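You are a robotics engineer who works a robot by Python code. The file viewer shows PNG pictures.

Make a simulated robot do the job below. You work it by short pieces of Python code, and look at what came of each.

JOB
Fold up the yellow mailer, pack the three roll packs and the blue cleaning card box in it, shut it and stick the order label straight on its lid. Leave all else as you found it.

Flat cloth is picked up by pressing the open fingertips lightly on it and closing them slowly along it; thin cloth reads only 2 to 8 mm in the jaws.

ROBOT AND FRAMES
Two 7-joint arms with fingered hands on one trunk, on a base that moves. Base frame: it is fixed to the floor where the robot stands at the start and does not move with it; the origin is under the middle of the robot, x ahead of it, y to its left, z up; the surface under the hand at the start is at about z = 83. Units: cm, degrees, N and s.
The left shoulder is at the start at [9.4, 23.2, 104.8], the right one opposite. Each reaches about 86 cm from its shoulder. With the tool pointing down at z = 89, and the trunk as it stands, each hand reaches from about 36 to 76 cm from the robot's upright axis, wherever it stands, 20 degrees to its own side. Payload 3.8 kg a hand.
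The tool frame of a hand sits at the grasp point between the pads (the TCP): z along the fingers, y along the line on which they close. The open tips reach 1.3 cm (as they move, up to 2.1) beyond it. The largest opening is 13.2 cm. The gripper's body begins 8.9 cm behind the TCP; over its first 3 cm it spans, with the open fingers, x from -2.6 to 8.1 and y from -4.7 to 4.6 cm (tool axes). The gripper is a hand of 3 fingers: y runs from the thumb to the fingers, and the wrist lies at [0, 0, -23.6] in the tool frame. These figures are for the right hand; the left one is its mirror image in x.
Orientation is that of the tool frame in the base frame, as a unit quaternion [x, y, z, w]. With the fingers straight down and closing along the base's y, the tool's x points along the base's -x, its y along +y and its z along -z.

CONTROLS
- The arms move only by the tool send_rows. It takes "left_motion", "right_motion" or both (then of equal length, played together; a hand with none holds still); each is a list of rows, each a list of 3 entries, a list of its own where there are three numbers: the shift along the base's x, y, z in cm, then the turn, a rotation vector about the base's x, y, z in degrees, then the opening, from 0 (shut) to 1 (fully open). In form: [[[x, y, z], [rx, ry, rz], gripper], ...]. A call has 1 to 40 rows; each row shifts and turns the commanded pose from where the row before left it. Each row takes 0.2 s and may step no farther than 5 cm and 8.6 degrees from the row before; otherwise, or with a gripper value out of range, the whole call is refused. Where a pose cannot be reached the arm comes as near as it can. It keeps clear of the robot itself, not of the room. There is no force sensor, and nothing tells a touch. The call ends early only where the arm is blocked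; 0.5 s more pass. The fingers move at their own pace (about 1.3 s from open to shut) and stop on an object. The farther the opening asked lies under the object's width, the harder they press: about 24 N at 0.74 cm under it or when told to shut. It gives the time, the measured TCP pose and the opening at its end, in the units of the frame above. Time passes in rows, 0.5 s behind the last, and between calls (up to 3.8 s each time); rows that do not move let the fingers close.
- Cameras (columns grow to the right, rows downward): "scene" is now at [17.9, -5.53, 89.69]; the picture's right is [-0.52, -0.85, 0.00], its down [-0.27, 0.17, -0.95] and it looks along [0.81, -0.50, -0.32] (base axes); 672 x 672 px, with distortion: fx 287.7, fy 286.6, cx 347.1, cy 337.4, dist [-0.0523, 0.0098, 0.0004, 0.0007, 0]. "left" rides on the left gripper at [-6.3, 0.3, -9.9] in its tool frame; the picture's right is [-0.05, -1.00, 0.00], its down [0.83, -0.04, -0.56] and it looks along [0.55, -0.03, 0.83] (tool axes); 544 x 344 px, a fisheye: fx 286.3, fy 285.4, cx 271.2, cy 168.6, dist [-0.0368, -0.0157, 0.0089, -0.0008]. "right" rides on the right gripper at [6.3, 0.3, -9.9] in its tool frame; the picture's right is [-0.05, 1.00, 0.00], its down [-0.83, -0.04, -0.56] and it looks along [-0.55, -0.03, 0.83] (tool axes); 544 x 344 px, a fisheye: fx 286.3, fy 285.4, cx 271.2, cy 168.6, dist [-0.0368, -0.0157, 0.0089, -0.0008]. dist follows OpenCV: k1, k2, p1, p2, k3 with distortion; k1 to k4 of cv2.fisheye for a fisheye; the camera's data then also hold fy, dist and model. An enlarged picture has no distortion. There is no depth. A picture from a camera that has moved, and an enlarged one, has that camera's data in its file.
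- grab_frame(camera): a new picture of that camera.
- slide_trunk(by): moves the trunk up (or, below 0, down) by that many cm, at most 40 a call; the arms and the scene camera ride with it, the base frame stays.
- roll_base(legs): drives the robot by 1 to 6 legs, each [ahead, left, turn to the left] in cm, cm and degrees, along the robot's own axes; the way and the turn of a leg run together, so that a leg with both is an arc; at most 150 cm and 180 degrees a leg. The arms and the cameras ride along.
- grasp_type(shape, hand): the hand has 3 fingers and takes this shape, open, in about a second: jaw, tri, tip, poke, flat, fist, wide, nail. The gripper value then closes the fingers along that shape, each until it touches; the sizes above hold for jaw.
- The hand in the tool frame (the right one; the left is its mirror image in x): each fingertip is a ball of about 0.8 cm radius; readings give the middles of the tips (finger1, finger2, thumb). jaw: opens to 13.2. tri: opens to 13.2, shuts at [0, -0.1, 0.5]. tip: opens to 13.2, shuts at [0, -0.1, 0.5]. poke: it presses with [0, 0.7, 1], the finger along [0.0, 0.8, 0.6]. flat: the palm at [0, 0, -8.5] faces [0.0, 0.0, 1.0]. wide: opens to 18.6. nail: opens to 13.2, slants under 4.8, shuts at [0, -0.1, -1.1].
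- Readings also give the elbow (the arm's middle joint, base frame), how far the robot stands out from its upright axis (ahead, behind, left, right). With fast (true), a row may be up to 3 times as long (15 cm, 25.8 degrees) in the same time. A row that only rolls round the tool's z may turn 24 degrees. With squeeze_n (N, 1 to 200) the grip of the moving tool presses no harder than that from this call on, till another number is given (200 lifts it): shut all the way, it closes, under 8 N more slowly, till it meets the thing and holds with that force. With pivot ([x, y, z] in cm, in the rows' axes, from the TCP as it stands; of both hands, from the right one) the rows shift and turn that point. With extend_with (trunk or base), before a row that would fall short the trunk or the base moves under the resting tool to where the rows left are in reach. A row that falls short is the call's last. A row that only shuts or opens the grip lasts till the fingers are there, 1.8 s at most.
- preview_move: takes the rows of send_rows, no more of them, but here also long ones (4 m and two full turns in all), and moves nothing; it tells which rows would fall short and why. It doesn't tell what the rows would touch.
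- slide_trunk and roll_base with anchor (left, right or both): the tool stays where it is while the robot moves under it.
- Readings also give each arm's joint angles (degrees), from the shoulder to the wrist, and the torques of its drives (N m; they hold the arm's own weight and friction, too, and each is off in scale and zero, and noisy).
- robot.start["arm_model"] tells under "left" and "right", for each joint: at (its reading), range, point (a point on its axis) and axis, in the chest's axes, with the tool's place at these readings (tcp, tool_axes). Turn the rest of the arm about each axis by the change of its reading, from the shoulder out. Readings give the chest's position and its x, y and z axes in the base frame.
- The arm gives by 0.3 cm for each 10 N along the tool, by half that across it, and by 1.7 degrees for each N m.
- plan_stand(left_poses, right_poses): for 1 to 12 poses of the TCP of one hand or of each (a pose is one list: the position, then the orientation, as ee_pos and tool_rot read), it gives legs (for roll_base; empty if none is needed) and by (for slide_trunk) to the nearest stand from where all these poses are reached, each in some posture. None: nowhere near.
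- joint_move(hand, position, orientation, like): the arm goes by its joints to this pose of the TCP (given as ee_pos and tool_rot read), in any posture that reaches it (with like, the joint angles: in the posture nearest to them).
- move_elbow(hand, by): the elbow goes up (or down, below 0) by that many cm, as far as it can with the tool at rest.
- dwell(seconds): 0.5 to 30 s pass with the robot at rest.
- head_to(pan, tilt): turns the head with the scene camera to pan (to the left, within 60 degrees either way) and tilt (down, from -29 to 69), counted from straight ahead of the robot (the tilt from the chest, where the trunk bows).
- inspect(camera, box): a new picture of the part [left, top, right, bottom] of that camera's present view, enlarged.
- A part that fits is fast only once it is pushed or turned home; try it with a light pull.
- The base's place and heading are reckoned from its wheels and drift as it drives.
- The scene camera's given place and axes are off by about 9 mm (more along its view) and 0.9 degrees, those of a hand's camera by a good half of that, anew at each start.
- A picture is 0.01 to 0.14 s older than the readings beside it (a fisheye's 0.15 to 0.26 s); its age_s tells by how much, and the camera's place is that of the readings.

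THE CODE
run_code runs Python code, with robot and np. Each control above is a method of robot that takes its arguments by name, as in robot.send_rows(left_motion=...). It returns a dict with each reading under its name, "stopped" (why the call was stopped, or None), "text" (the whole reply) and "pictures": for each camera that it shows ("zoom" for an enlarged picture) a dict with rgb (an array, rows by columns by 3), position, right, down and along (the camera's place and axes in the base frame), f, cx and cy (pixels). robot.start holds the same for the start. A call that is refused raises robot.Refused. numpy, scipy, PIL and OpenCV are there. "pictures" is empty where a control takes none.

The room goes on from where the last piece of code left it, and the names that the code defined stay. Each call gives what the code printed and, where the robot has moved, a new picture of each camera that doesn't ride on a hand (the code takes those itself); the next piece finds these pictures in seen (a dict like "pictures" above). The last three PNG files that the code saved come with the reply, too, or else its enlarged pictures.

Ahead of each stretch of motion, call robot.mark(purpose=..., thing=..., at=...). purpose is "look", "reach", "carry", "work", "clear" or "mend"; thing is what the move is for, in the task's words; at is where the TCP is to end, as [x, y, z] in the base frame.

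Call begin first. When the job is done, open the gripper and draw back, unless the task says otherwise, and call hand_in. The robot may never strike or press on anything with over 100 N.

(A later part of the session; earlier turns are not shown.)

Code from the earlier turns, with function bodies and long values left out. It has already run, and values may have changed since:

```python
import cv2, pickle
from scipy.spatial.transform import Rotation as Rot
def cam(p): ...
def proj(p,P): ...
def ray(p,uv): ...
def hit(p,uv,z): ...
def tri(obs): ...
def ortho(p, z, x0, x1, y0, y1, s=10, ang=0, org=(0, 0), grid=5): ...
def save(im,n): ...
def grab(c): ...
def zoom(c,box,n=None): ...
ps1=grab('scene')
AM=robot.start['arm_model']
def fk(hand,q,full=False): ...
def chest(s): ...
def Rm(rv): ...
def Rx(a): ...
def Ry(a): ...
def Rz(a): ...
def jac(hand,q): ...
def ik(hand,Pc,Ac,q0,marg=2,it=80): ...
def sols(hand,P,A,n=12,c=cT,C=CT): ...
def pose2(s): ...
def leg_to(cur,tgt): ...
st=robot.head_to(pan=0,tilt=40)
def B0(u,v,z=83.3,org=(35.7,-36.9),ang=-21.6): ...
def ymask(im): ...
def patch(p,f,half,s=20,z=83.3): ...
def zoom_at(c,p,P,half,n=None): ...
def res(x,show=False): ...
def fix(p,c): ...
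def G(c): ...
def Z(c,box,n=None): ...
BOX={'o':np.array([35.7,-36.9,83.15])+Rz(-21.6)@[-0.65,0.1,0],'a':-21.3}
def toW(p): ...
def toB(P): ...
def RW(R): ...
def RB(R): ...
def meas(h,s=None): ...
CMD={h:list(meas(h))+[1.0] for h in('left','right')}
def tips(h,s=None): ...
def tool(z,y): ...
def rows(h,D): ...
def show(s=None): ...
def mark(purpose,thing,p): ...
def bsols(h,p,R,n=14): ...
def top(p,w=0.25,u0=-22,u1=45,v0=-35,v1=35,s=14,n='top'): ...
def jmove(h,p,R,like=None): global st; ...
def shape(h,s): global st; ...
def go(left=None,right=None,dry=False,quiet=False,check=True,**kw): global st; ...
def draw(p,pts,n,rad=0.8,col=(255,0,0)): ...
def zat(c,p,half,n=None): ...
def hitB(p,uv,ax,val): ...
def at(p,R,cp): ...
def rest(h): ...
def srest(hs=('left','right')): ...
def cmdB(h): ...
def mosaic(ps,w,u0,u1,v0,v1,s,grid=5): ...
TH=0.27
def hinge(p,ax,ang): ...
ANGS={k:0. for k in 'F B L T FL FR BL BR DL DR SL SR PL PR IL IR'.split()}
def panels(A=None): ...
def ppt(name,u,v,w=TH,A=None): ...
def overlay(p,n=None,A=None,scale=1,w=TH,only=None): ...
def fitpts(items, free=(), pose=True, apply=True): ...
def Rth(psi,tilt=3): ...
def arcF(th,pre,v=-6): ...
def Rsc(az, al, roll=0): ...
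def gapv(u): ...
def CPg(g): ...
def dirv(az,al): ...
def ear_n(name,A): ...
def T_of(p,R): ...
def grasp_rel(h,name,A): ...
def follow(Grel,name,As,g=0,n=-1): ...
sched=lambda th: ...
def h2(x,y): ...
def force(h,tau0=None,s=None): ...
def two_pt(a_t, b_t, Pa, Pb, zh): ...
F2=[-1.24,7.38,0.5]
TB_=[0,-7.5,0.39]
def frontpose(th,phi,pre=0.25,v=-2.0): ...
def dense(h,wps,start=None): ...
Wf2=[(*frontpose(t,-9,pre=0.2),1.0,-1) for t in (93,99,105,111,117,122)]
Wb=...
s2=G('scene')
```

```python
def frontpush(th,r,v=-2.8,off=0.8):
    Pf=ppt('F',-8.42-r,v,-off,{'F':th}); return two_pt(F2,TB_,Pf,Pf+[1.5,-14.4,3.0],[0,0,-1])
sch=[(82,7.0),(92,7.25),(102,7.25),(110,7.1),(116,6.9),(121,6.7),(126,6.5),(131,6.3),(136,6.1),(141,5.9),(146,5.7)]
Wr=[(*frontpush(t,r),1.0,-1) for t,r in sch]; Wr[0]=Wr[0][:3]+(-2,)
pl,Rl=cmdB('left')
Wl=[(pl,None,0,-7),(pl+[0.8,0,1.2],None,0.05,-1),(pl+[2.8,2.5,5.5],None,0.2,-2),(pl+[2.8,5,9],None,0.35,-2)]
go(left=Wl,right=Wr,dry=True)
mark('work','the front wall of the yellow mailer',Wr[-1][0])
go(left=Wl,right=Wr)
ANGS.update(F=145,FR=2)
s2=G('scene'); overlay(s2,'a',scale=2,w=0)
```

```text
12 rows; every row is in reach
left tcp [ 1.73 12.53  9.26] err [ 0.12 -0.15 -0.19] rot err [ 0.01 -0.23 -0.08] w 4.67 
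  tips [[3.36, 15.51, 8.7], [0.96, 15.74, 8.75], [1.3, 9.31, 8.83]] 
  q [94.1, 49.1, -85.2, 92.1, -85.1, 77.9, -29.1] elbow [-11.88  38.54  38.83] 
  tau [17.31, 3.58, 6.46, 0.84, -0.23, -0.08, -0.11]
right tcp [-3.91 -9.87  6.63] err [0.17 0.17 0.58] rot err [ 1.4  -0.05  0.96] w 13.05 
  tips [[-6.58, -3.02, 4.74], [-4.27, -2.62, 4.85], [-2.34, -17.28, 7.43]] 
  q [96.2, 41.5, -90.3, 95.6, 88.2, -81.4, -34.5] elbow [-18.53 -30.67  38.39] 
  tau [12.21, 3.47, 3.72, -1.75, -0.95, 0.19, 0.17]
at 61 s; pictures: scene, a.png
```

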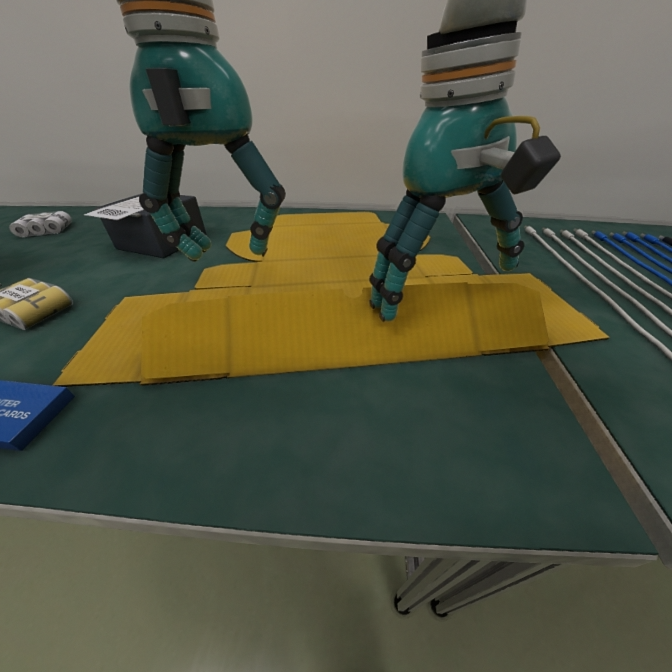

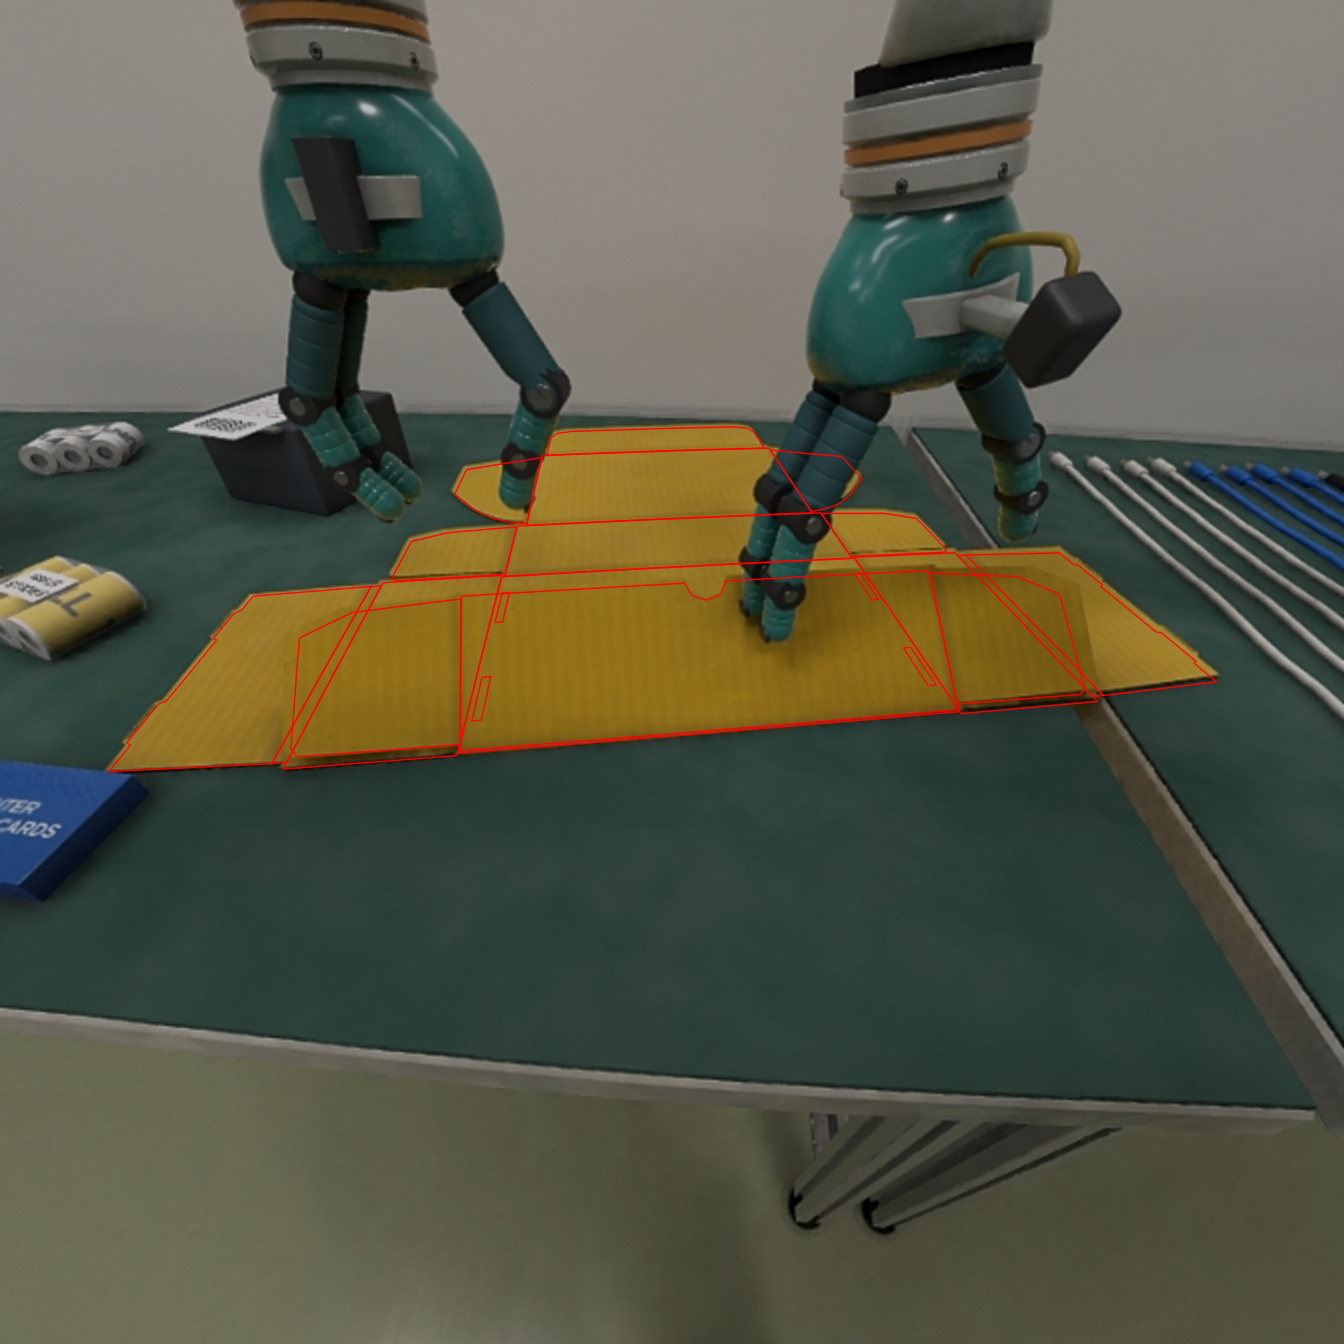

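```python
Wr=[(*frontpush(t,r),1.0,-1) for t,r in [(151,5.85),(155,5.95),(155,5.95)]]
go(right=Wr,quiet=True); print(toB(tips('right')))
s2=G('scene'); overlay(s2,'b',scale=2,w=0)
Wr=[(*frontpush(t,r),1.0,-1) for t,r in [(143,5.9),(130,5.9),(117,5.9),(104,5.95),(92,6.1),(80,6.6)]]
Wr+=[(Wr[-1][0]+[-1.2,-1.5,3.5],None,0.9,-1)]
mark('clear','the front wall of the yellow mailer',Wr[-1][0])
go(right=Wr)
ANGS.update(F=90,FR=2)
s2=G('scene'); overlay(s2,'a',scale=2,w=0)
```

```text
[[ -5.71  -2.87   3.99]
 [ -3.4   -2.45   4.09]
 [ -1.38 -17.1    6.65]]
left tcp [ 1.82 12.41  9.17] err [ 0.21 -0.27 -0.28] rot err [ 0.01 -0.23 -0.08] w 4.67 
  tips [[3.46, 15.39, 8.61], [1.05, 15.62, 8.66], [1.39, 9.19, 8.74]] 
  q [94.0, 49.1, -85.2, 92.0, -85.1, 77.8, -29.2] elbow [-12.05  38.19  38.65] 
  tau [17.82, 4.3, 6.1, 1.43, -0.29, 0.03, -0.05]
right tcp [-11.34 -11.45  11.85] err [ 0.22  0.09 -0.07] rot err [ 0.23 -0.13  0.38] w 12.18 
  tips [[-13.69, -5.31, 10.02], [-11.36, -4.92, 9.93], [-10.04, -17.97, 12.66]] 
  q [100.6, 50.9, -88.0, 115.8, 91.7, -85.8, -23.1] elbow [-21.05 -34.48  42.23] 
  tau [13.64, 4.02, 5.81, -0.89, 0.03, -0.23, -0.18]
at 64 s; pictures: scene, b.png, a.png
```

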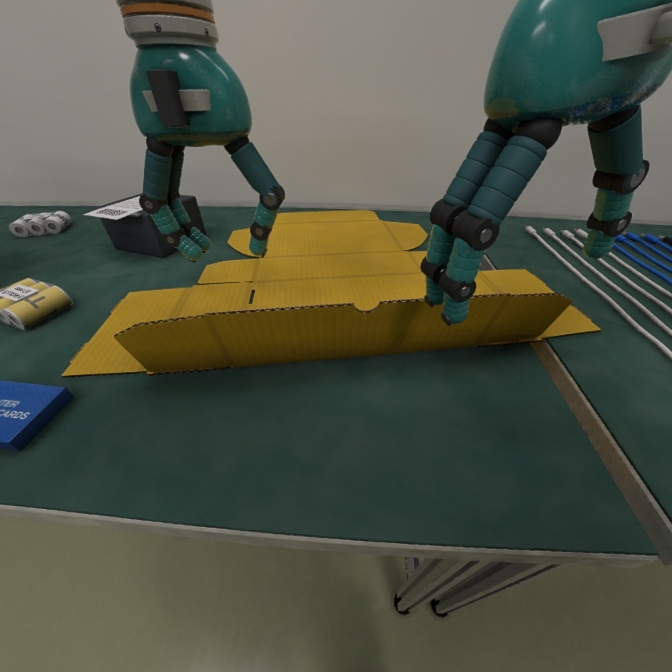

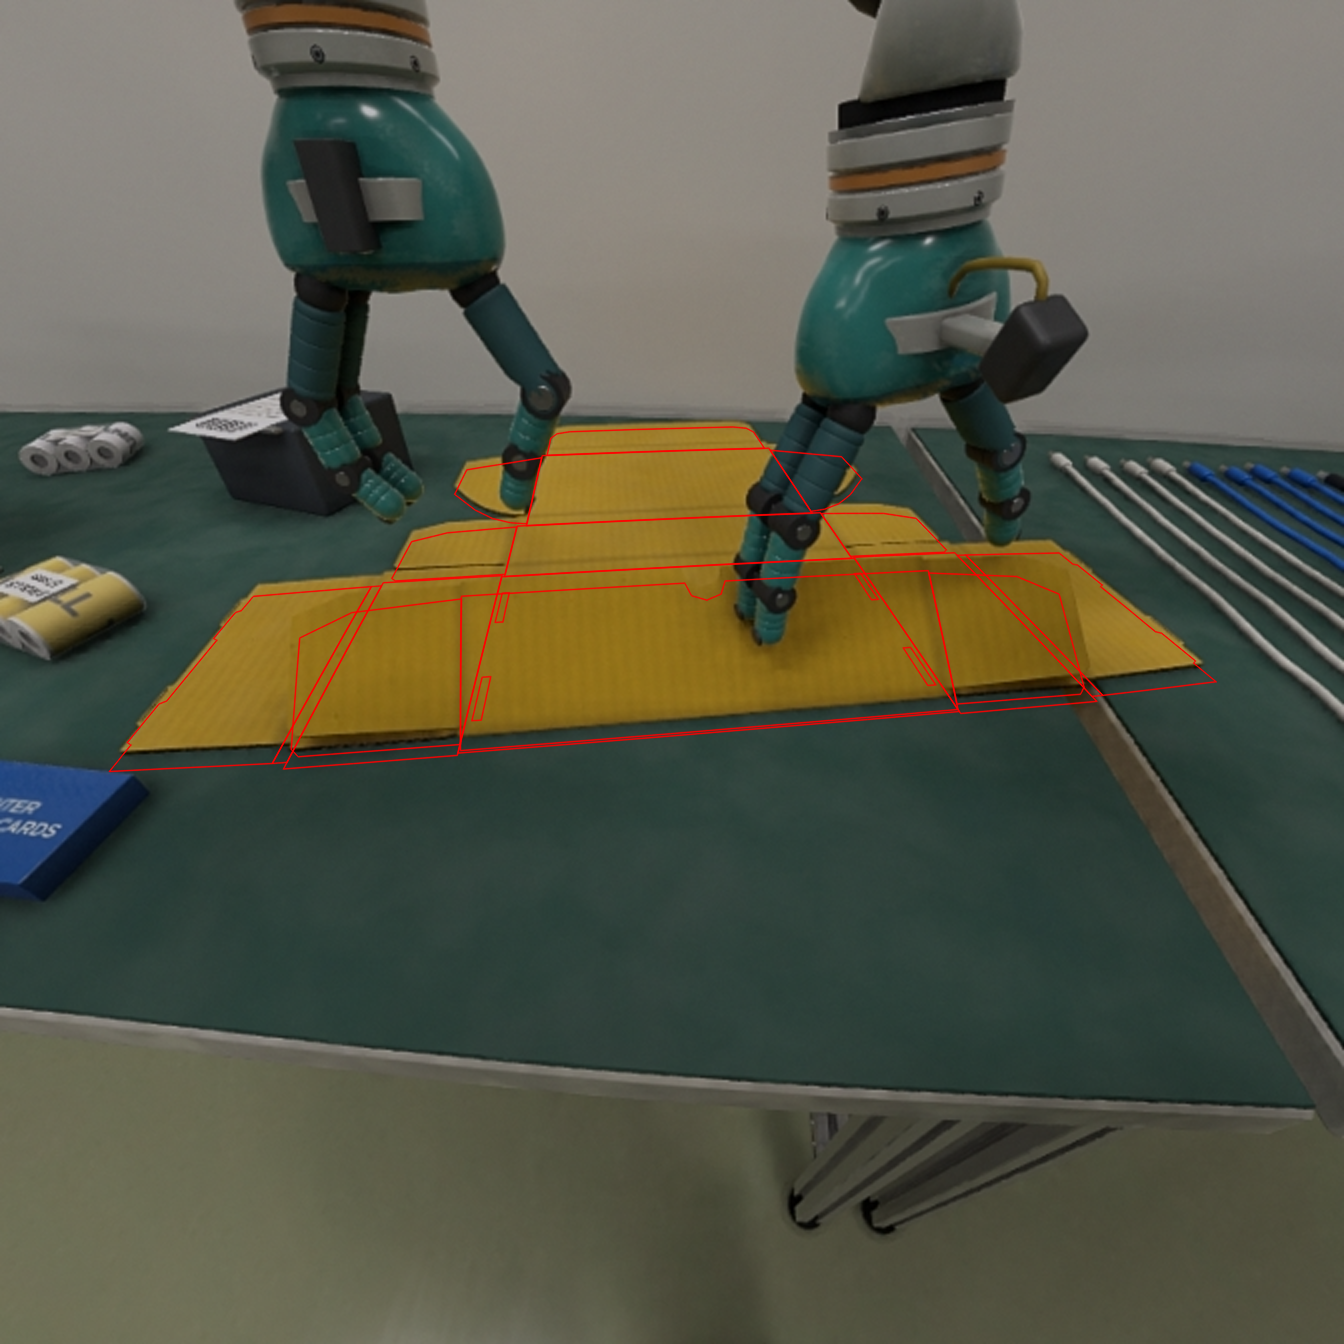

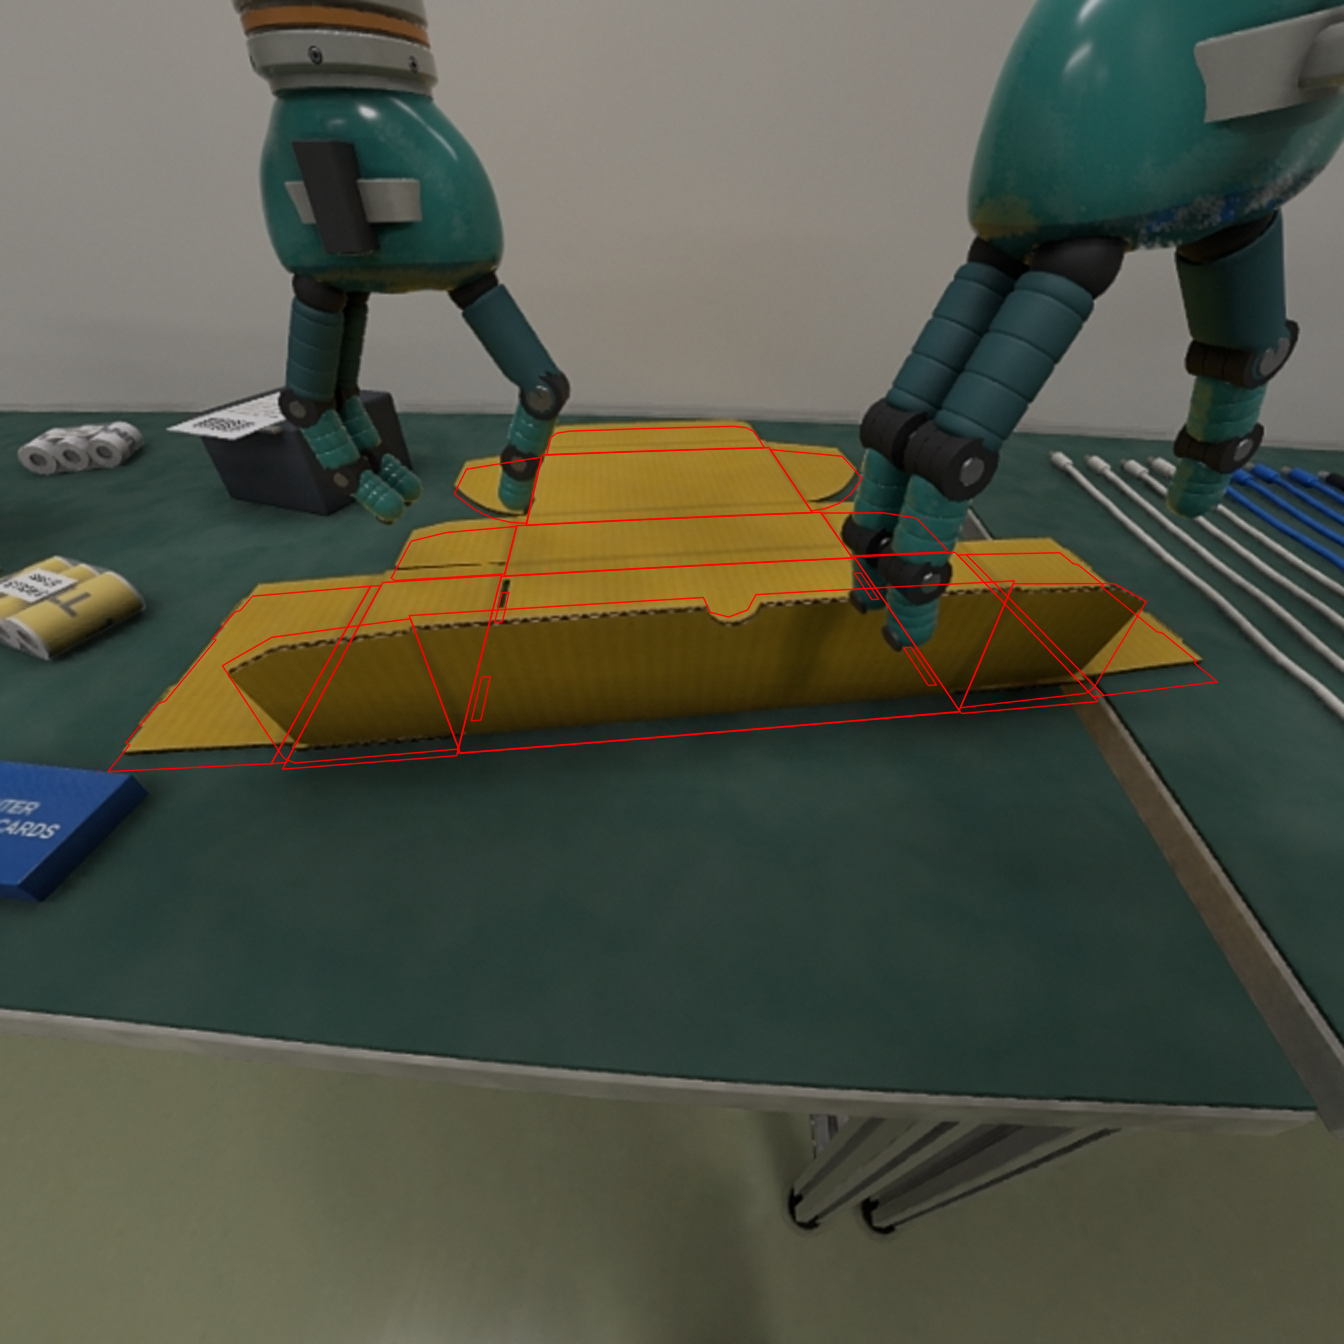

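```python
fitpts([(s2,h2(124,749),'IL',-7.85,29.85),(s2,h2(258,585),'IL',7.85,29.85),(s2,h2(1202,658),'IR',-7.85,-29.85),(s2,h2(1052,539),'IR',7.85,-29.85),
 (s2,h2(231,673),'FL',-14.75,20.8,0),(s2,h2(707,612),'F',-16.5,1.1,0),(s2,h2(1146,601),'FR',-14.75,-20.8,0)],free=['F','FR','FL'])
print(BOX)
print('shoulders', [toB(chest(st)[0]+chest(st)[1]@np.array(AM[h]['point'][1])) for h in('left','right')], 'cam',toB(s2['position']))
def wm(p,uv,z=0): return toB(hit(p,uv,BOX['o'][2]+z))
print('blue',wm(s2,[h2(147,792),h2(40,900)]),'printer',wm(s2,[h2(328,514),h2(411,470),h2(228,497)]),'pack',wm(s2,[h2(52,658),h2(143,612)]))
print('gap',wm(s2,[h2(1075,690),h2(1310,1105),h2(1105,690),h2(890,428)]),'edge',wm(s2,[h2(0,1008),h2(1310,1107)]),'hose',wm(s2,[h2(1340,716),h2(1060,460)],0.4))
print(st['robot x, y, heading'])
```

```text
d pose [ 1.37 -0.18  0.49] {'F': np.float64(75.6), 'FR': np.float64(3.5), 'FL': np.float64(0.4)} res [0.05 0.12 0.14 0.16 0.09 0.19 0.02]
{'o': array([ 38.66, -37.69,  83.15]), 'a': np.float64(-13.34744995711945)}
shoulders [array([-44.57,  29.38,  38.12]), array([-51.23, -17.53,  34.78])] cam [-29.69   4.6   21.07]
blue [[-10.53  27.38   0.  ]
 [-15.81  28.62   0.  ]] printer [[19.64 29.25  0.  ]
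 [29.12 24.53  0.  ]
 [24.88 40.03  0.  ]] pack [[ 0.99 39.36  0.  ]
 [ 5.59 36.6   0.  ]]
gap [[ -9.11 -20.29   0.  ]
 [-28.29 -15.43   0.  ]
 [ -9.33 -22.08   0.  ]
 [ 37.24 -28.42   0.  ]] edge [[-19.95  27.14   0.  ]
 [-28.33 -15.38   0.  ]] hose [[-13.37 -33.75   0.4 ]
 [ 24.77 -42.4    0.4 ]]
[-7.86, -19.84, -20.8]
at 64 s; pictures: none, as the robot has not moved
```

```python
def hand_spheres(h,g):
    S=[]; names=[]
    def seg(a,b,r0,r1,n,nm):
        for t in np.linspace(0,1,n): S.append(np.r_[np.array(a)*(1-t)+np.array(b)*t,r0*(1-t)+r1*t]); names.append(nm)
    L=lambda a,b:np.array(a)*(1-g)+np.array(b)*g
    for nm,x_ in(('f1',1.2),('f2',-1.2)):
        tip=L([x_,0.8,0.5],[x_,7.4,0.5]);dip=L([x_,2.2,-1.2],[x_,7.2,-1.8]);pip=L([x_,3.7,-4.15],[x_,6.6,-5.1]);mcp=[x_,3.3,-9.3]
        seg(tip,tip,0.8,0.8,1,nm+'tip');seg(tip*0.6+dip*0.4,dip,0.82,0.92,2,nm+'d');seg(dip*0.7+pip*0.3,pip,0.9,1.05,3,nm+'m');seg(pip*0.8+np.array(mcp)*0.2,mcp,1.0,1.1,4,nm+'p')
    tip=L([0,-0.9,0.4],[0,-7.5,0.4]);dip=L([0,-2.2,-1.5],[0,-7.0,-1.9]);pip=L([0,-4.2,-4.15],[0,-6.3,-5.2]);mcp=[0,-3.1,-9.3]
    seg(tip,tip,0.85,0.85,1,'thtip');seg(tip*0.6+dip*0.4,dip,0.87,0.97,2,'thd');seg(dip*0.7+pip*0.3,pip,0.95,1.1,3,'thm');seg(pip*0.8+np.array(mcp)*0.2,mcp,1.1,1.2,4,'thp')
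    seg([0,-2,-11.5],[0,2,-11.5],2.75,2.75,3,'body');seg([0,-1,-13.5],[0,1,-13.5],3.0,3.0,2,'body');seg([0,0,-16.5],[0,0,-20],3.6,3.6,2,'cuff');seg([0,0,-23.6],[0,0,-23.6],4.3,4.3,1,'wrist')
    seg([-4.0,0,-10.8],[-4.0,0,-13.2],1.3,1.3,2,'blk')
    for y_ in(-0.7,1.2): seg([6.3,y_,-10.3],[7.2,y_,-11.8],1.3,1.3,2,'cam')
    seg([3.5,0,-12],[5.5,0,-11.5],0.7,0.7,2,'cam');seg([4,0,-14.5],[7.5,0,-14],0.4,0.4,3,'cam')
    S=np.array(S)
    if h=='left': S[:,0]*=-1
    return S,names
def sph(h,p,R,g):
    S,n=hand_spheres(h,g); return np.c_[p+S[:,:3]@R.T,S[:,3]],n
def pdist(Q,T,poly):
    q=(Q-T[:3,3])@T[:3,:3]; c=np.float32(poly).reshape(-1,1,2)
    d=np.array([max(0,-cv2.pointPolygonTest(c,(float(a),float(b)),True)) for a,b in q[:,:2]])
    return np.hypot(d,np.maximum(0,np.abs(q[:,2]-TH/2)-TH/2))
OBST={}  # world-frame boxes: centre, heading, half sizes
def clear(h,p,R,g,A=None,other=None,lim=1.0,T0=None,skip=()):
    S,n=sph(h,np.array(p,float),R,g); out={}
    def put(k,d):
        i=int(np.argmin(d))
        if d[i]<lim and k not in skip: out[k]=(n[i],round(float(d[i]),2))
    put('table',S[:,2]-S[:,3])
    for k,(T,poly) in panels(A).items():
        if k.startswith('slot'): continue
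        put(k,pdist(S[:,:3],T if T0 is None else T0@T,poly)-S[:,3])
    for k,(c,a_,hs) in OBST.items():
        q=np.abs((toW(S[:,:3])-c)@Rz(a_))-hs; put(k,np.linalg.norm(np.maximum(q,0),axis=1)-S[:,3])
    if other is not None:
        O,_=sph('left' if h=='right' else 'right',*other); d=np.linalg.norm(S[:,None,:3]-O[None,:,:3],axis=2)-S[:,None,3]-O[None,:,3]
        d=d.min(1); i=int(d.argmin())
        if d[i]<lim+2: out['other']=(n[i],round(float(d[i]),2))
    return out
im=cv2.resize(s2['rgb'],None,fx=2,fy=2)
for h in('left','right'):
    P,R=meas(h); S,n=sph(h,P,R,CMD[h][2])
    for s in S:
        o=s2['position']; a_=(s[:3]-o); a_/=np.linalg.norm(a_); e1=np.cross(a_,[0,0,1.]); e1/=np.linalg.norm(e1); e2=np.cross(a_,e1)
        c=proj(s2,[s[:3]+s[3]*(np.cos(t)*e1+np.sin(t)*e2) for t in np.linspace(0,6.283,24)])
        if (c>-3000).all(): cv2.polylines(im,[np.int32(c*2)],True,(255,0,0),1)
save(im,'a')
# surroundings from two scene views
f1=fix(ps1,'scene'); 
for nm,u1,u2 in(('printer top near',(322,309),h2(321,425)),('printer top right',(342,292),h2(392,393))):
    X_,e=tri([(f1,u1),(s2,u2)]); print(nm,toB(X_),e)
```

```text
printer top near [21.63 28.05  6.66] [0.12, 0.12]
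printer top right [28.14 23.89  7.49] [0.07, 0.07]
at 64 s; pictures: a.png
```

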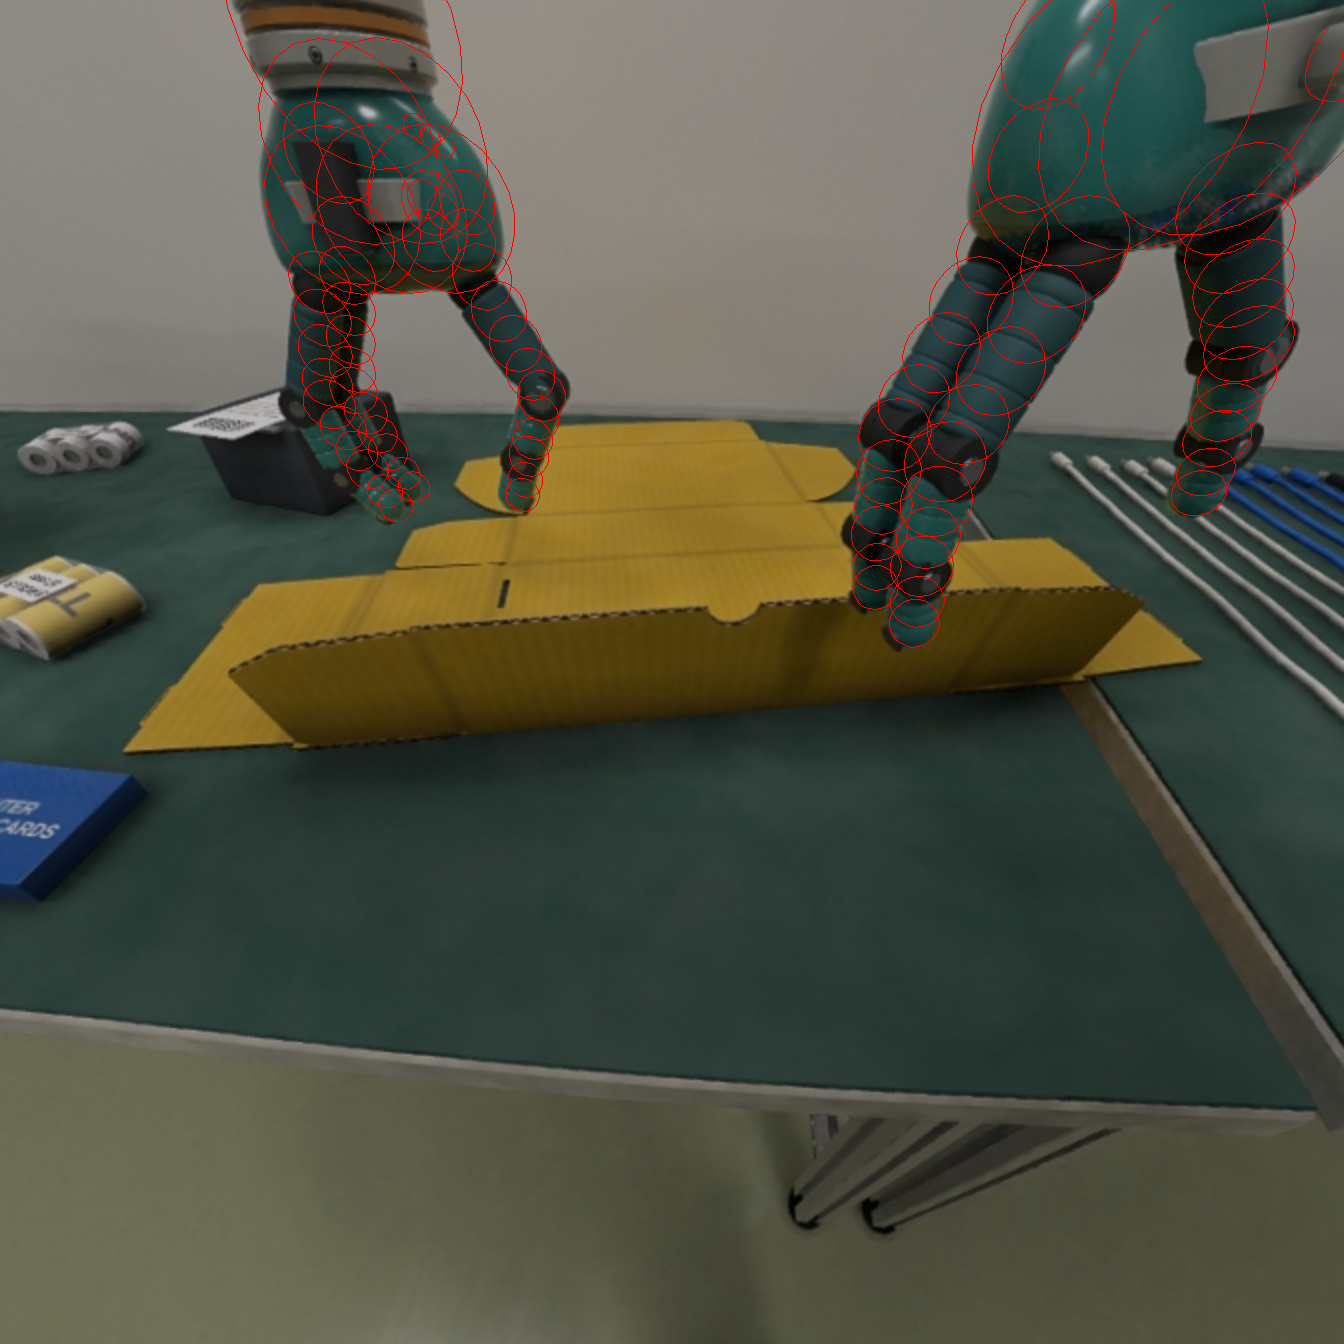

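```python
_hs0=hand_spheres
def hand_spheres(h,g):
    S,n=_hs0(h,g); b=2*g*(1-g)
    for i,k in enumerate(n):
        wgt={'d':0.5,'m':1.0,'p':0.6}.get(k[2:],0) if k[:2] in('f1','f2','th') else 0
        S[i,1]+=np.sign(S[i,1])*b*wgt
    return S,n
OBST['printer']=(toW([27.0,32.3,3.6]),BOX['a']-26,np.array([5.4,6.2,3.7]))
OBST['pack1']=(toW([5.2,41.3,1.4]),BOX['a']-32,np.array([3.2,4.3,1.5]))
OBST['blue']=(toW([-12.4,32.5,0.9]),BOX['a']-12,np.array([2.9,4.7,0.9]))
OBST['hoses']=(toW([0,-57,0.5]),-24.6,np.array([30,19.5,0.7]))
F1=lambda g:[1.22,0.8+6.6*g,0.5]
pc,Rc_=cmdB('right'); g=0.9
Wd=[(at([-10.5,-10.5,10.3],Rc_,F1(g)),Rc_,g,-2),(at([-8.5,-11.5,8.8],Rc_,F1(g)),Rc_,g,-1),(at([-8.5,-11.5,6.4],Rc_,F1(g)),Rc_,g,-1),(at([-9.5,-11.45,6.3],Rc_,F1(g)),Rc_,g,-1),(at([-16.3,-10.7,6.3],Rc_,F1(g)),Rc_,g,-6),(at([-15.3,-11.2,10.5],Rc_,F1(g)),Rc_,g,-2)]
for w in Wd[:3]: print(clear('right',w[0],w[1],g))
# predicted frame after the pull
Rp=Rz(-8.5); op=np.array([-8,30,0.])+Rp@np.array([8,-30,0.])+[-1.2,0,0]
RLP=tool([0.15,-0.34,-0.93],[1,0,0])
ph=op+Rp@(np.array([-9.95,10,6.25])-RLP[:,2]*5.2)
Wl=[(cmdB('left')[0]+[-2,1,2.5],Rz(-25)@cmdB('left')[1],0.35,-3),(ph,Rp@RLP,0.35,-10)]
mark('carry','the yellow mailer',Wd[-2][0])
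go(left=Wl,right=Wd)
s2=G('scene'); BOX['o']=toW(op); BOX['a']-=8.5; overlay(s2,'a',scale=2,w=0)
```

```text
{}
{}
{'F': ('f1tip', 0.56)}
left tcp [-14.38  12.23  11.04] err [ 0.21 -0.14 -0.04] rot err [-0.31 -0.13 -0.19] w 4.67 
  tips [[-11.38, 10.59, 11.39], [-11.14, 12.85, 10.59], [-17.54, 12.38, 10.18]] 
  q [85.3, 70.6, -80.0, 136.3, -100.7, 57.4, -92.5] elbow [-18.74  50.13  39.24] 
  tau [12.4, 3.78, 5.61, 1.61, -0.27, -0.3, 0.02]
right tcp [-12.59 -17.16  12.21] err [ 0.34  0.23 -0.07] rot err [ 0.1  -0.04  0.37] w 11.93 
  tips [[-15.02, -10.96, 10.47], [-12.55, -10.57, 10.38], [-11.35, -23.88, 13.14]] 
  q [99.0, 60.7, -89.1, 118.0, 90.8, -84.7, -30.8] elbow [-26.36 -38.44  43.19] 
  tau [12.44, 3.96, 5.79, -0.91, -0.03, -0.09, -0.2]
at 68 s; pictures: scene, a.png
```

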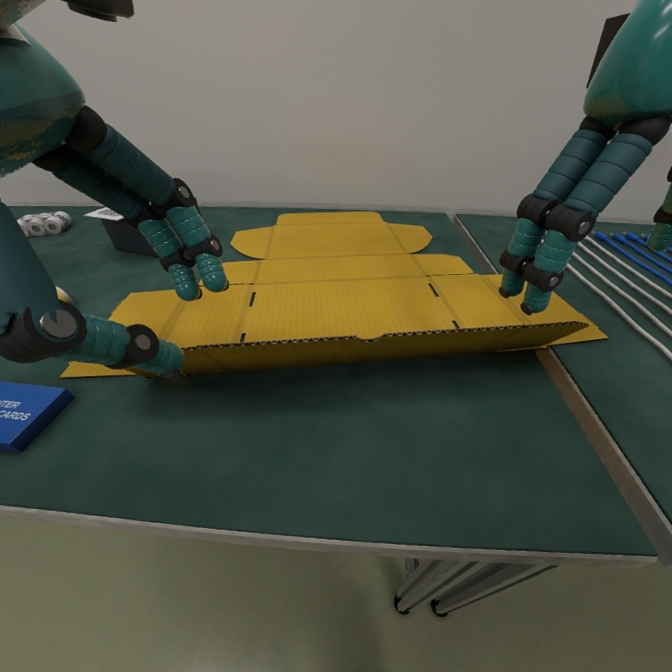

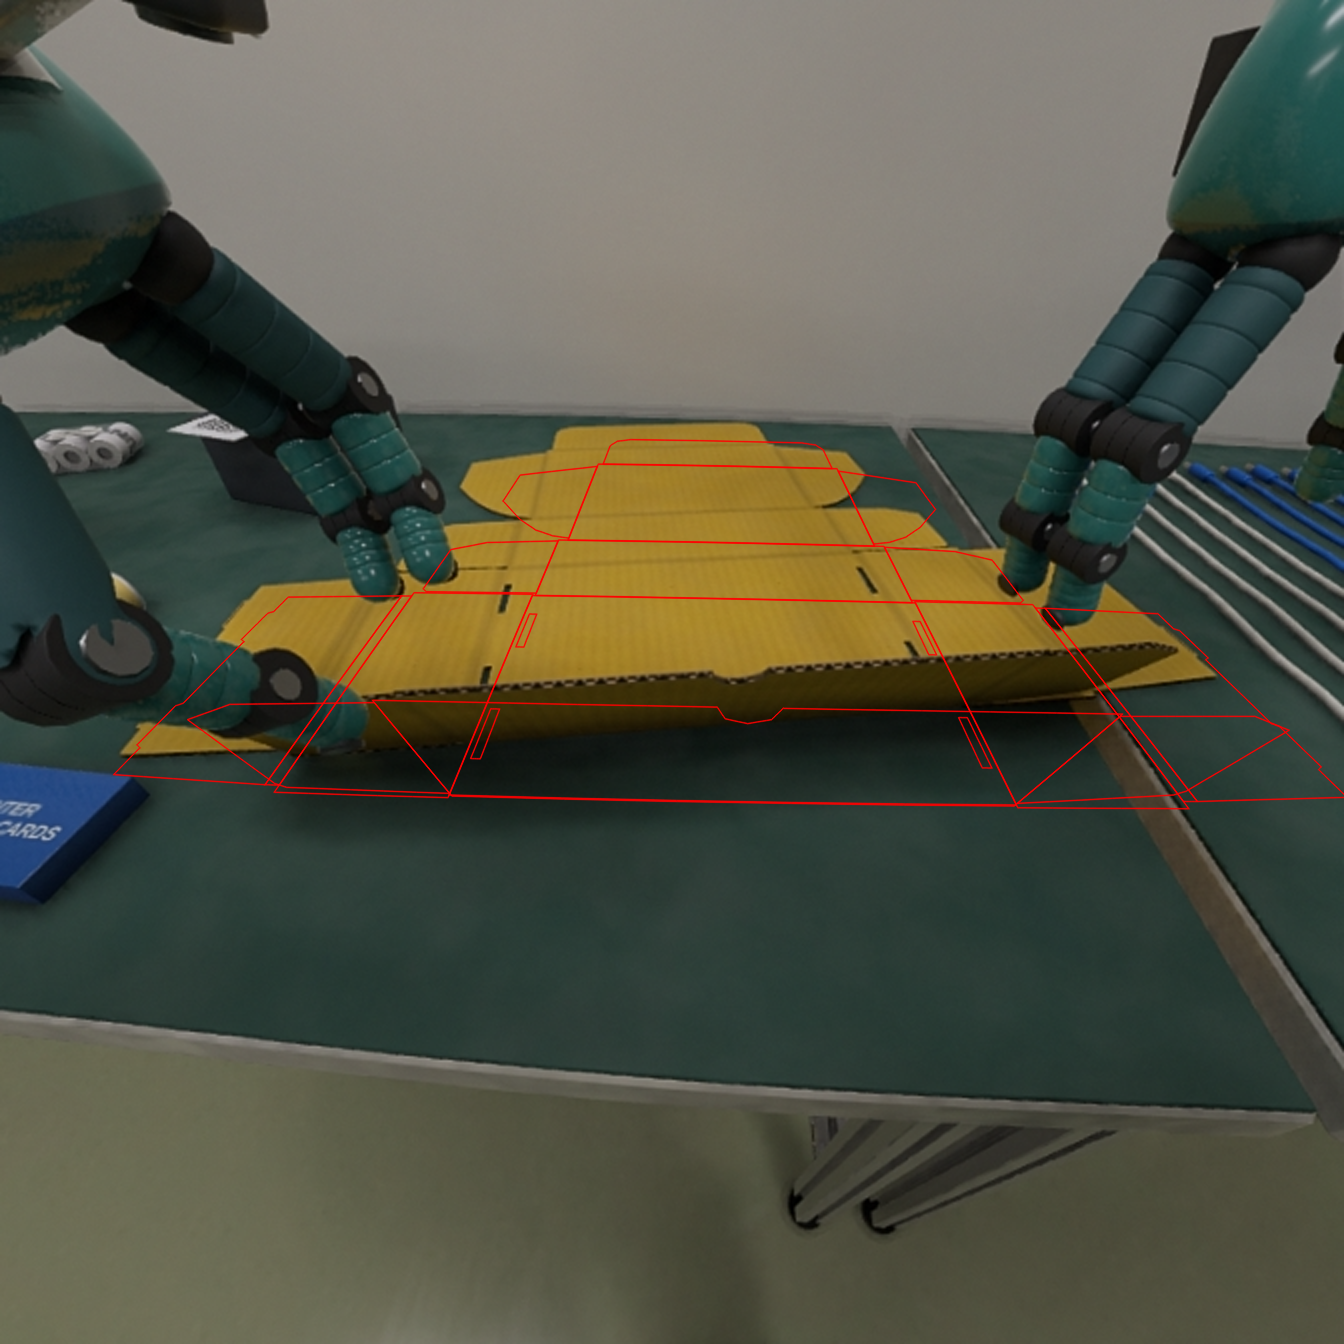

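```python
BOX['o']=np.array([38.66,-37.69,83.15]); BOX['a']=-13.35; ANGS.update(F=60)
fitpts([(s2,h2(121,753),'IL',-7.85,29.85),(s2,h2(260,586),'IL',7.85,29.85),(s2,h2(1216,675),'IR',-7.85,-29.85),(s2,h2(460,485),'DL',23.8,19.2),(s2,h2(865,476),'DR',23.8,-19.2),
 (s2,h2(713,679),'F',-16.5,1.1,0),(s2,h2(1177,650),'FR',-14.75,-20.8,0)],free=['F','FR'])
print(BOX)
gp=hit(s2,[h2(1075,690),h2(1310,1105),h2(890,428)],83.15); print('left mat edge',gp)
d=gp[2]-gp[1]; TA=np.degrees(np.arctan2(d[1],d[0])); print('table heading',TA)
TO=gp[1]+Rz(TA)@[0,-1.22,0]   # gap centre at the mat's front edge
toT=lambda P:(np.asarray(P)-TO)@Rz(TA)
print('box',toT(BOX['o']),'blue',toT(hit(s2,[h2(147,792),h2(40,900)],83.15)),'edge',toT(hit(s2,[h2(0,1008)],83.15)),'hose',toT(hit(s2,[h2(1340,716),h2(1240,615),h2(1150,530),h2(1060,460)],83.55)),'robot',toT([-7.86,-19.84,0]))
```

```text
d pose [-0.69  0.07 -1.26] {'F': np.float64(58.2), 'FR': np.float64(3.6)} res [0.07 0.09 0.09 0.21 0.15 0.03 0.03]
{'o': array([ 38.01, -37.47,  83.15]), 'a': np.float64(-14.606219640838777)}
left mat edge [[ 25.21 -55.47  83.15]
 [  7.59 -46.28  83.15]
 [ 68.64 -74.17  83.15]]
table heading -24.552469089838148
box [24.01 21.88  0.  ] blue [[ 9.14 46.9   0.  ]
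 [ 3.7  47.1   0.  ]] edge [[-0.1  44.82  0.  ]] hose [[ 18.29 -13.94   0.4 ]
 [ 28.23 -14.88   0.4 ]
 [ 41.09 -15.66   0.4 ]
 [ 57.58 -15.     0.4 ]] robot [-25.03  18.85 -83.15]
at 68 s; pictures: none, as the robot has not moved
```

```python
def lerpT(T0,T1,t):
    rv=Rot.from_matrix(T1[:3,:3]@T0[:3,:3].T).as_rotvec(); return T_of(T0[:3,3]*(1-t)+T1[:3,3]*t,Rot.from_rotvec(rv*t).as_matrix()@T0[:3,:3])
def chk(h,W,A=None,As=None,other=None,lim=0.8,skip=(),every=1):
    D=dense(h,W)
    for i,(P,R,g) in enumerate(D):
        if i%every: continue
        c=clear(h,toB(P),RB(R),g,A if As is None else As[min(i,len(As)-1)],other,lim,skip=skip)
        if c: print(h,i,np.round(toB(P),1),c)
RLP=tool([0.3,-0.28,-0.91],[1,0,0])
pp=ppt('F',-8.42-4.5,9,TH/2); rad=ppt('F',-9.42,0,0)-ppt('F',-8.42,0,0)
pL=at(pp,RLP,[0,0,0.3])
Wl=[(pL+rad*5.2+[0,1,0.3],RLP,0.35,-2),(pL+rad*1.5,RLP,0.3,-2),(pL,RLP,0.15,-2),(pL,RLP,0,-3)]
pc,Rc_=cmdB('right'); g=0.9
Wr=[(at([-7.3,-11,9],Rc_,F1(g)),Rc_,g,-3),(at([-7.0,-11,3],Rc_,F1(g)),Rc_,g,-3),(at([-7.7,-11,1.55],Rc_,F1(g)),Rc_,g,-2)]
chk('left',Wl);chk('right',Wr)
mark('reach','the front wall of the yellow mailer',pL)
go(left=Wl,right=Wr,squeeze_n=200)
overlay(G('scene'),'a',scale=2,w=0)
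```

```text
left 5 [-10.9   9.1   4.2] {'F': ('f2tip', 0.56)}
left 6 [-10.9   9.1   4.2] {'F': ('f2tip', 0.24)}
left 7 [-10.9   9.1   4.2] {'F': ('f2tip', -0.08)}
left 8 [-10.9   9.1   4.2] {'F': ('f2tip', -0.4)}
right 7 [ -5.2 -17.1   3.3] {'table': ('f2tip', 0.71), 'base': ('f2tip', 0.44), 'F': ('f1tip', 0.44)}
left tcp [-10.72   9.17   4.17] err [ 0.16  0.08 -0.06] rot err [-0.12 -0.1  -0.18] w 0.18 
  tips [[-9.93, 7.92, 4.23], [-9.62, 10.3, 3.68], [-11.64, 9.0, 3.49]] 
  q [80.3, 57.1, -86.2, 132.1, -128.7, 64.3, -69.7] elbow [-15.36  44.78  33.74] 
  tau [12.45, 2.93, 4.91, 2.62, -0.45, -0.28, -0.07]
right tcp [ -5.12 -16.93   3.15] err [ 0.07  0.2  -0.18] rot err [0.05 0.17 0.23] w 11.93 
  tips [[-7.68, -10.78, 1.41], [-5.22, -10.34, 1.32], [-3.75, -23.62, 4.08]] 
  q [91.5, 49.8, -92.8, 99.4, 83.5, -78.2, -38.0] elbow [-21.06 -35.35  37.23] 
  tau [13.98, 4.81, 5.82, -0.31, -0.09, -0.12, -0.18]
at 71 s; pictures: scene, a.png
```

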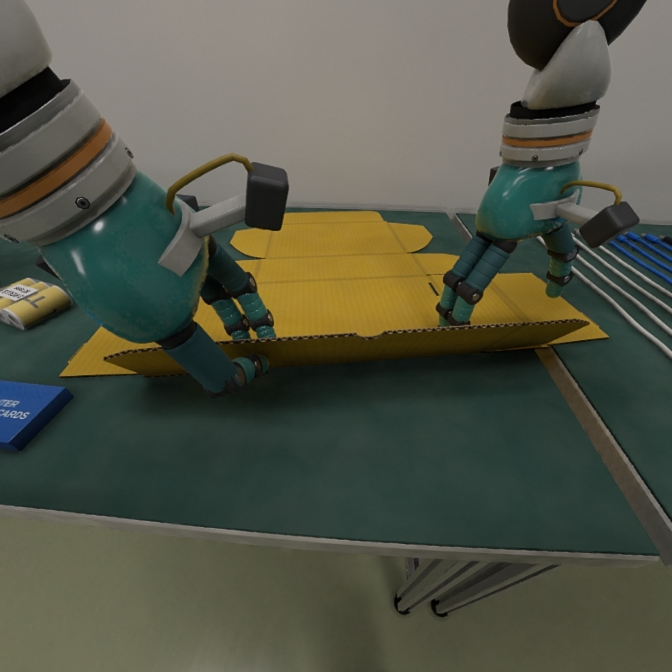

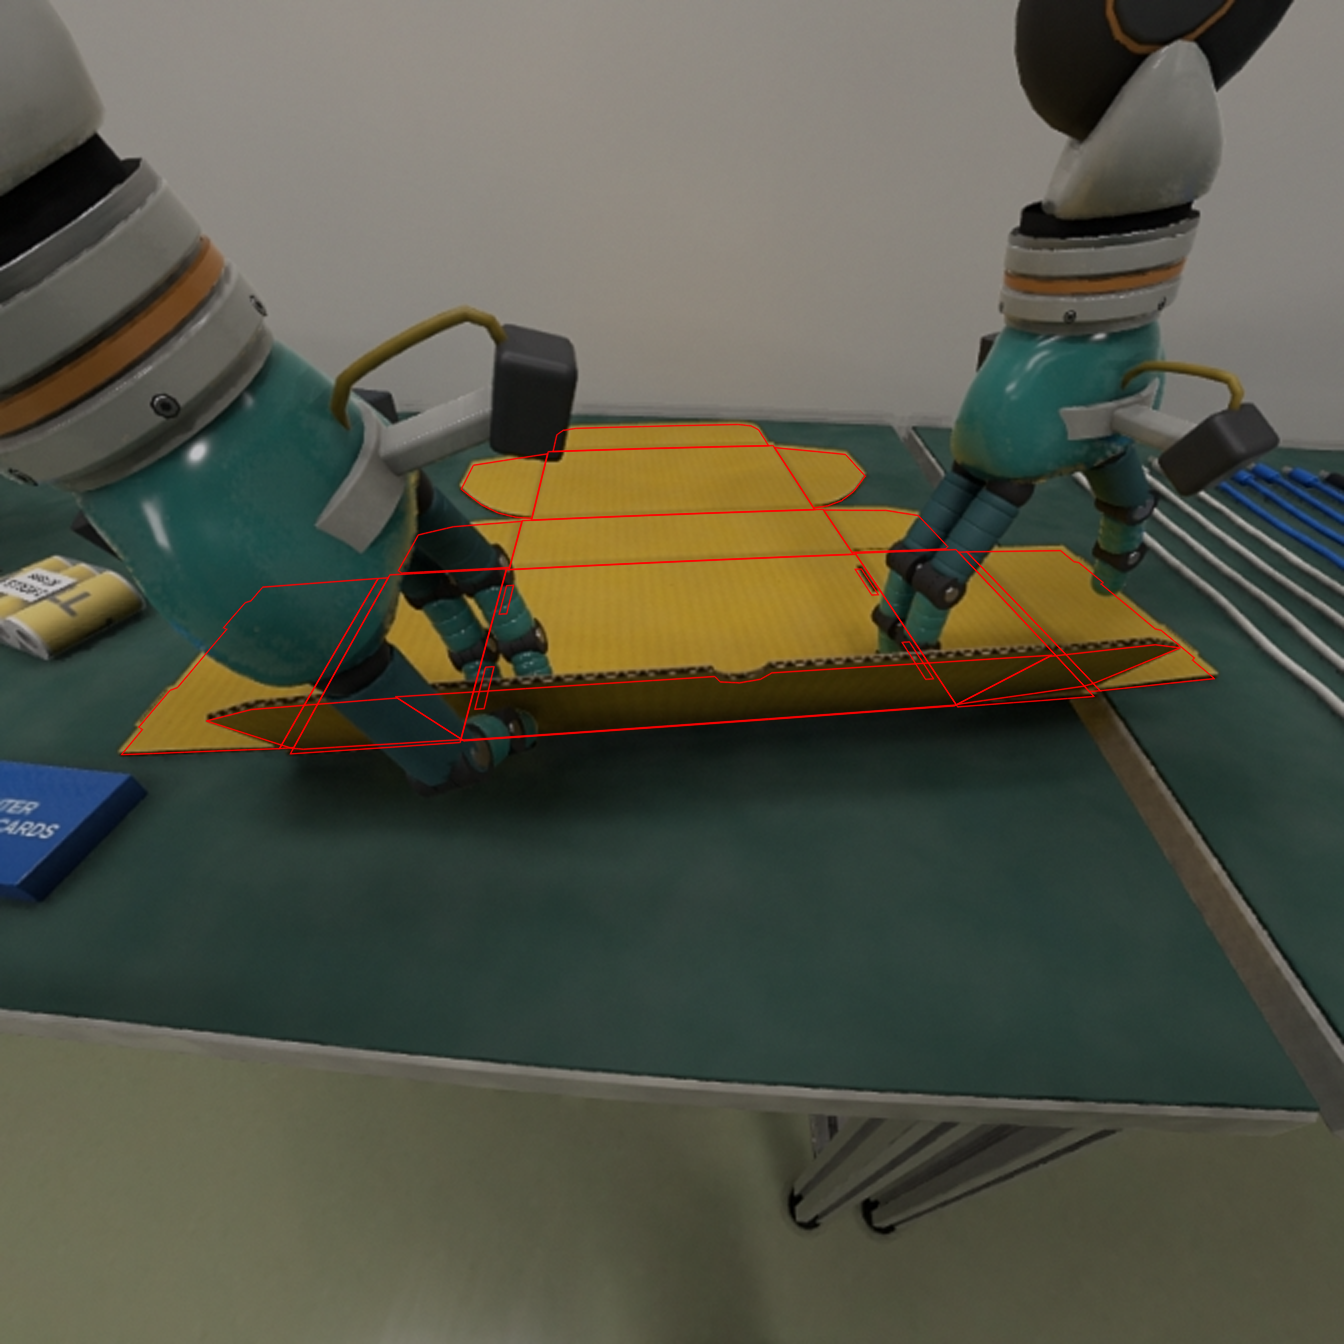

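```python
o1=TO+Rz(TA)@[18.5,19.0,0]; a1=TA-0.3
Tt=T_of(toB(o1),Rz(a1-BOX['a'])); print(Tt[:3,3],a1-BOX['a'])
pl,Rl=cmdB('left'); pr,Rr=cmdB('right')
Wl=[(pl+[0,0,0.35],Rl,0,-1)];Wr=[(pr+[-0.45,0,0.25],Rr,g,-1)]
for t in (0.06,0.18,0.34,0.5,0.66,0.82,0.94,1.0):
    T=lerpT(np.eye(4),Tt,t)
    Wl.append((T[:3,:3]@Wl[0][0]+T[:3,3],T[:3,:3]@Rl,0,-1)); Wr.append((T[:3,:3]@Wr[0][0]+T[:3,3],T[:3,:3]@Rr,g,-1))
mark('carry','the yellow mailer',Wl[-1][0])
go(left=Wl,right=Wr)
BOX['o']=o1; BOX['a']=a1
s2=G('scene'); overlay(s2,'a',scale=2)
```

```text
[-5.92 -1.88  0.  ] -10.246249448999372
left tcp [-14.74   9.     4.7 ] err [0.27 0.   0.12] rot err [ 0.08 -0.11 -0.13] w 0.26 
  tips [[-14.3, 7.67, 4.87], [-13.8, 9.93, 4.21], [-15.47, 8.98, 4.13]] 
  q [80.7, 58.4, -88.4, 138.0, -129.7, 62.2, -74.9] elbow [-16.    45.12  33.81] 
  tau [12.8, 2.94, 5.37, 3.11, -0.68, -0.35, -0.04]
right tcp [-14.05 -17.58   3.75] err [0.47 0.17 0.17] rot err [0.02 0.21 0.32] w 11.95 
  tips [[-15.48, -11.07, 2.01], [-12.98, -11.08, 1.91], [-13.88, -24.4, 4.69]] 
  q [90.7, 57.1, -94.1, 118.9, 81.7, -79.4, -15.8] elbow [-23.59 -38.69  38.07] 
  tau [11.88, 3.81, 5.67, 0.09, 0.04, -0.07, -0.18]
at 73 s; pictures: scene, a.png
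```

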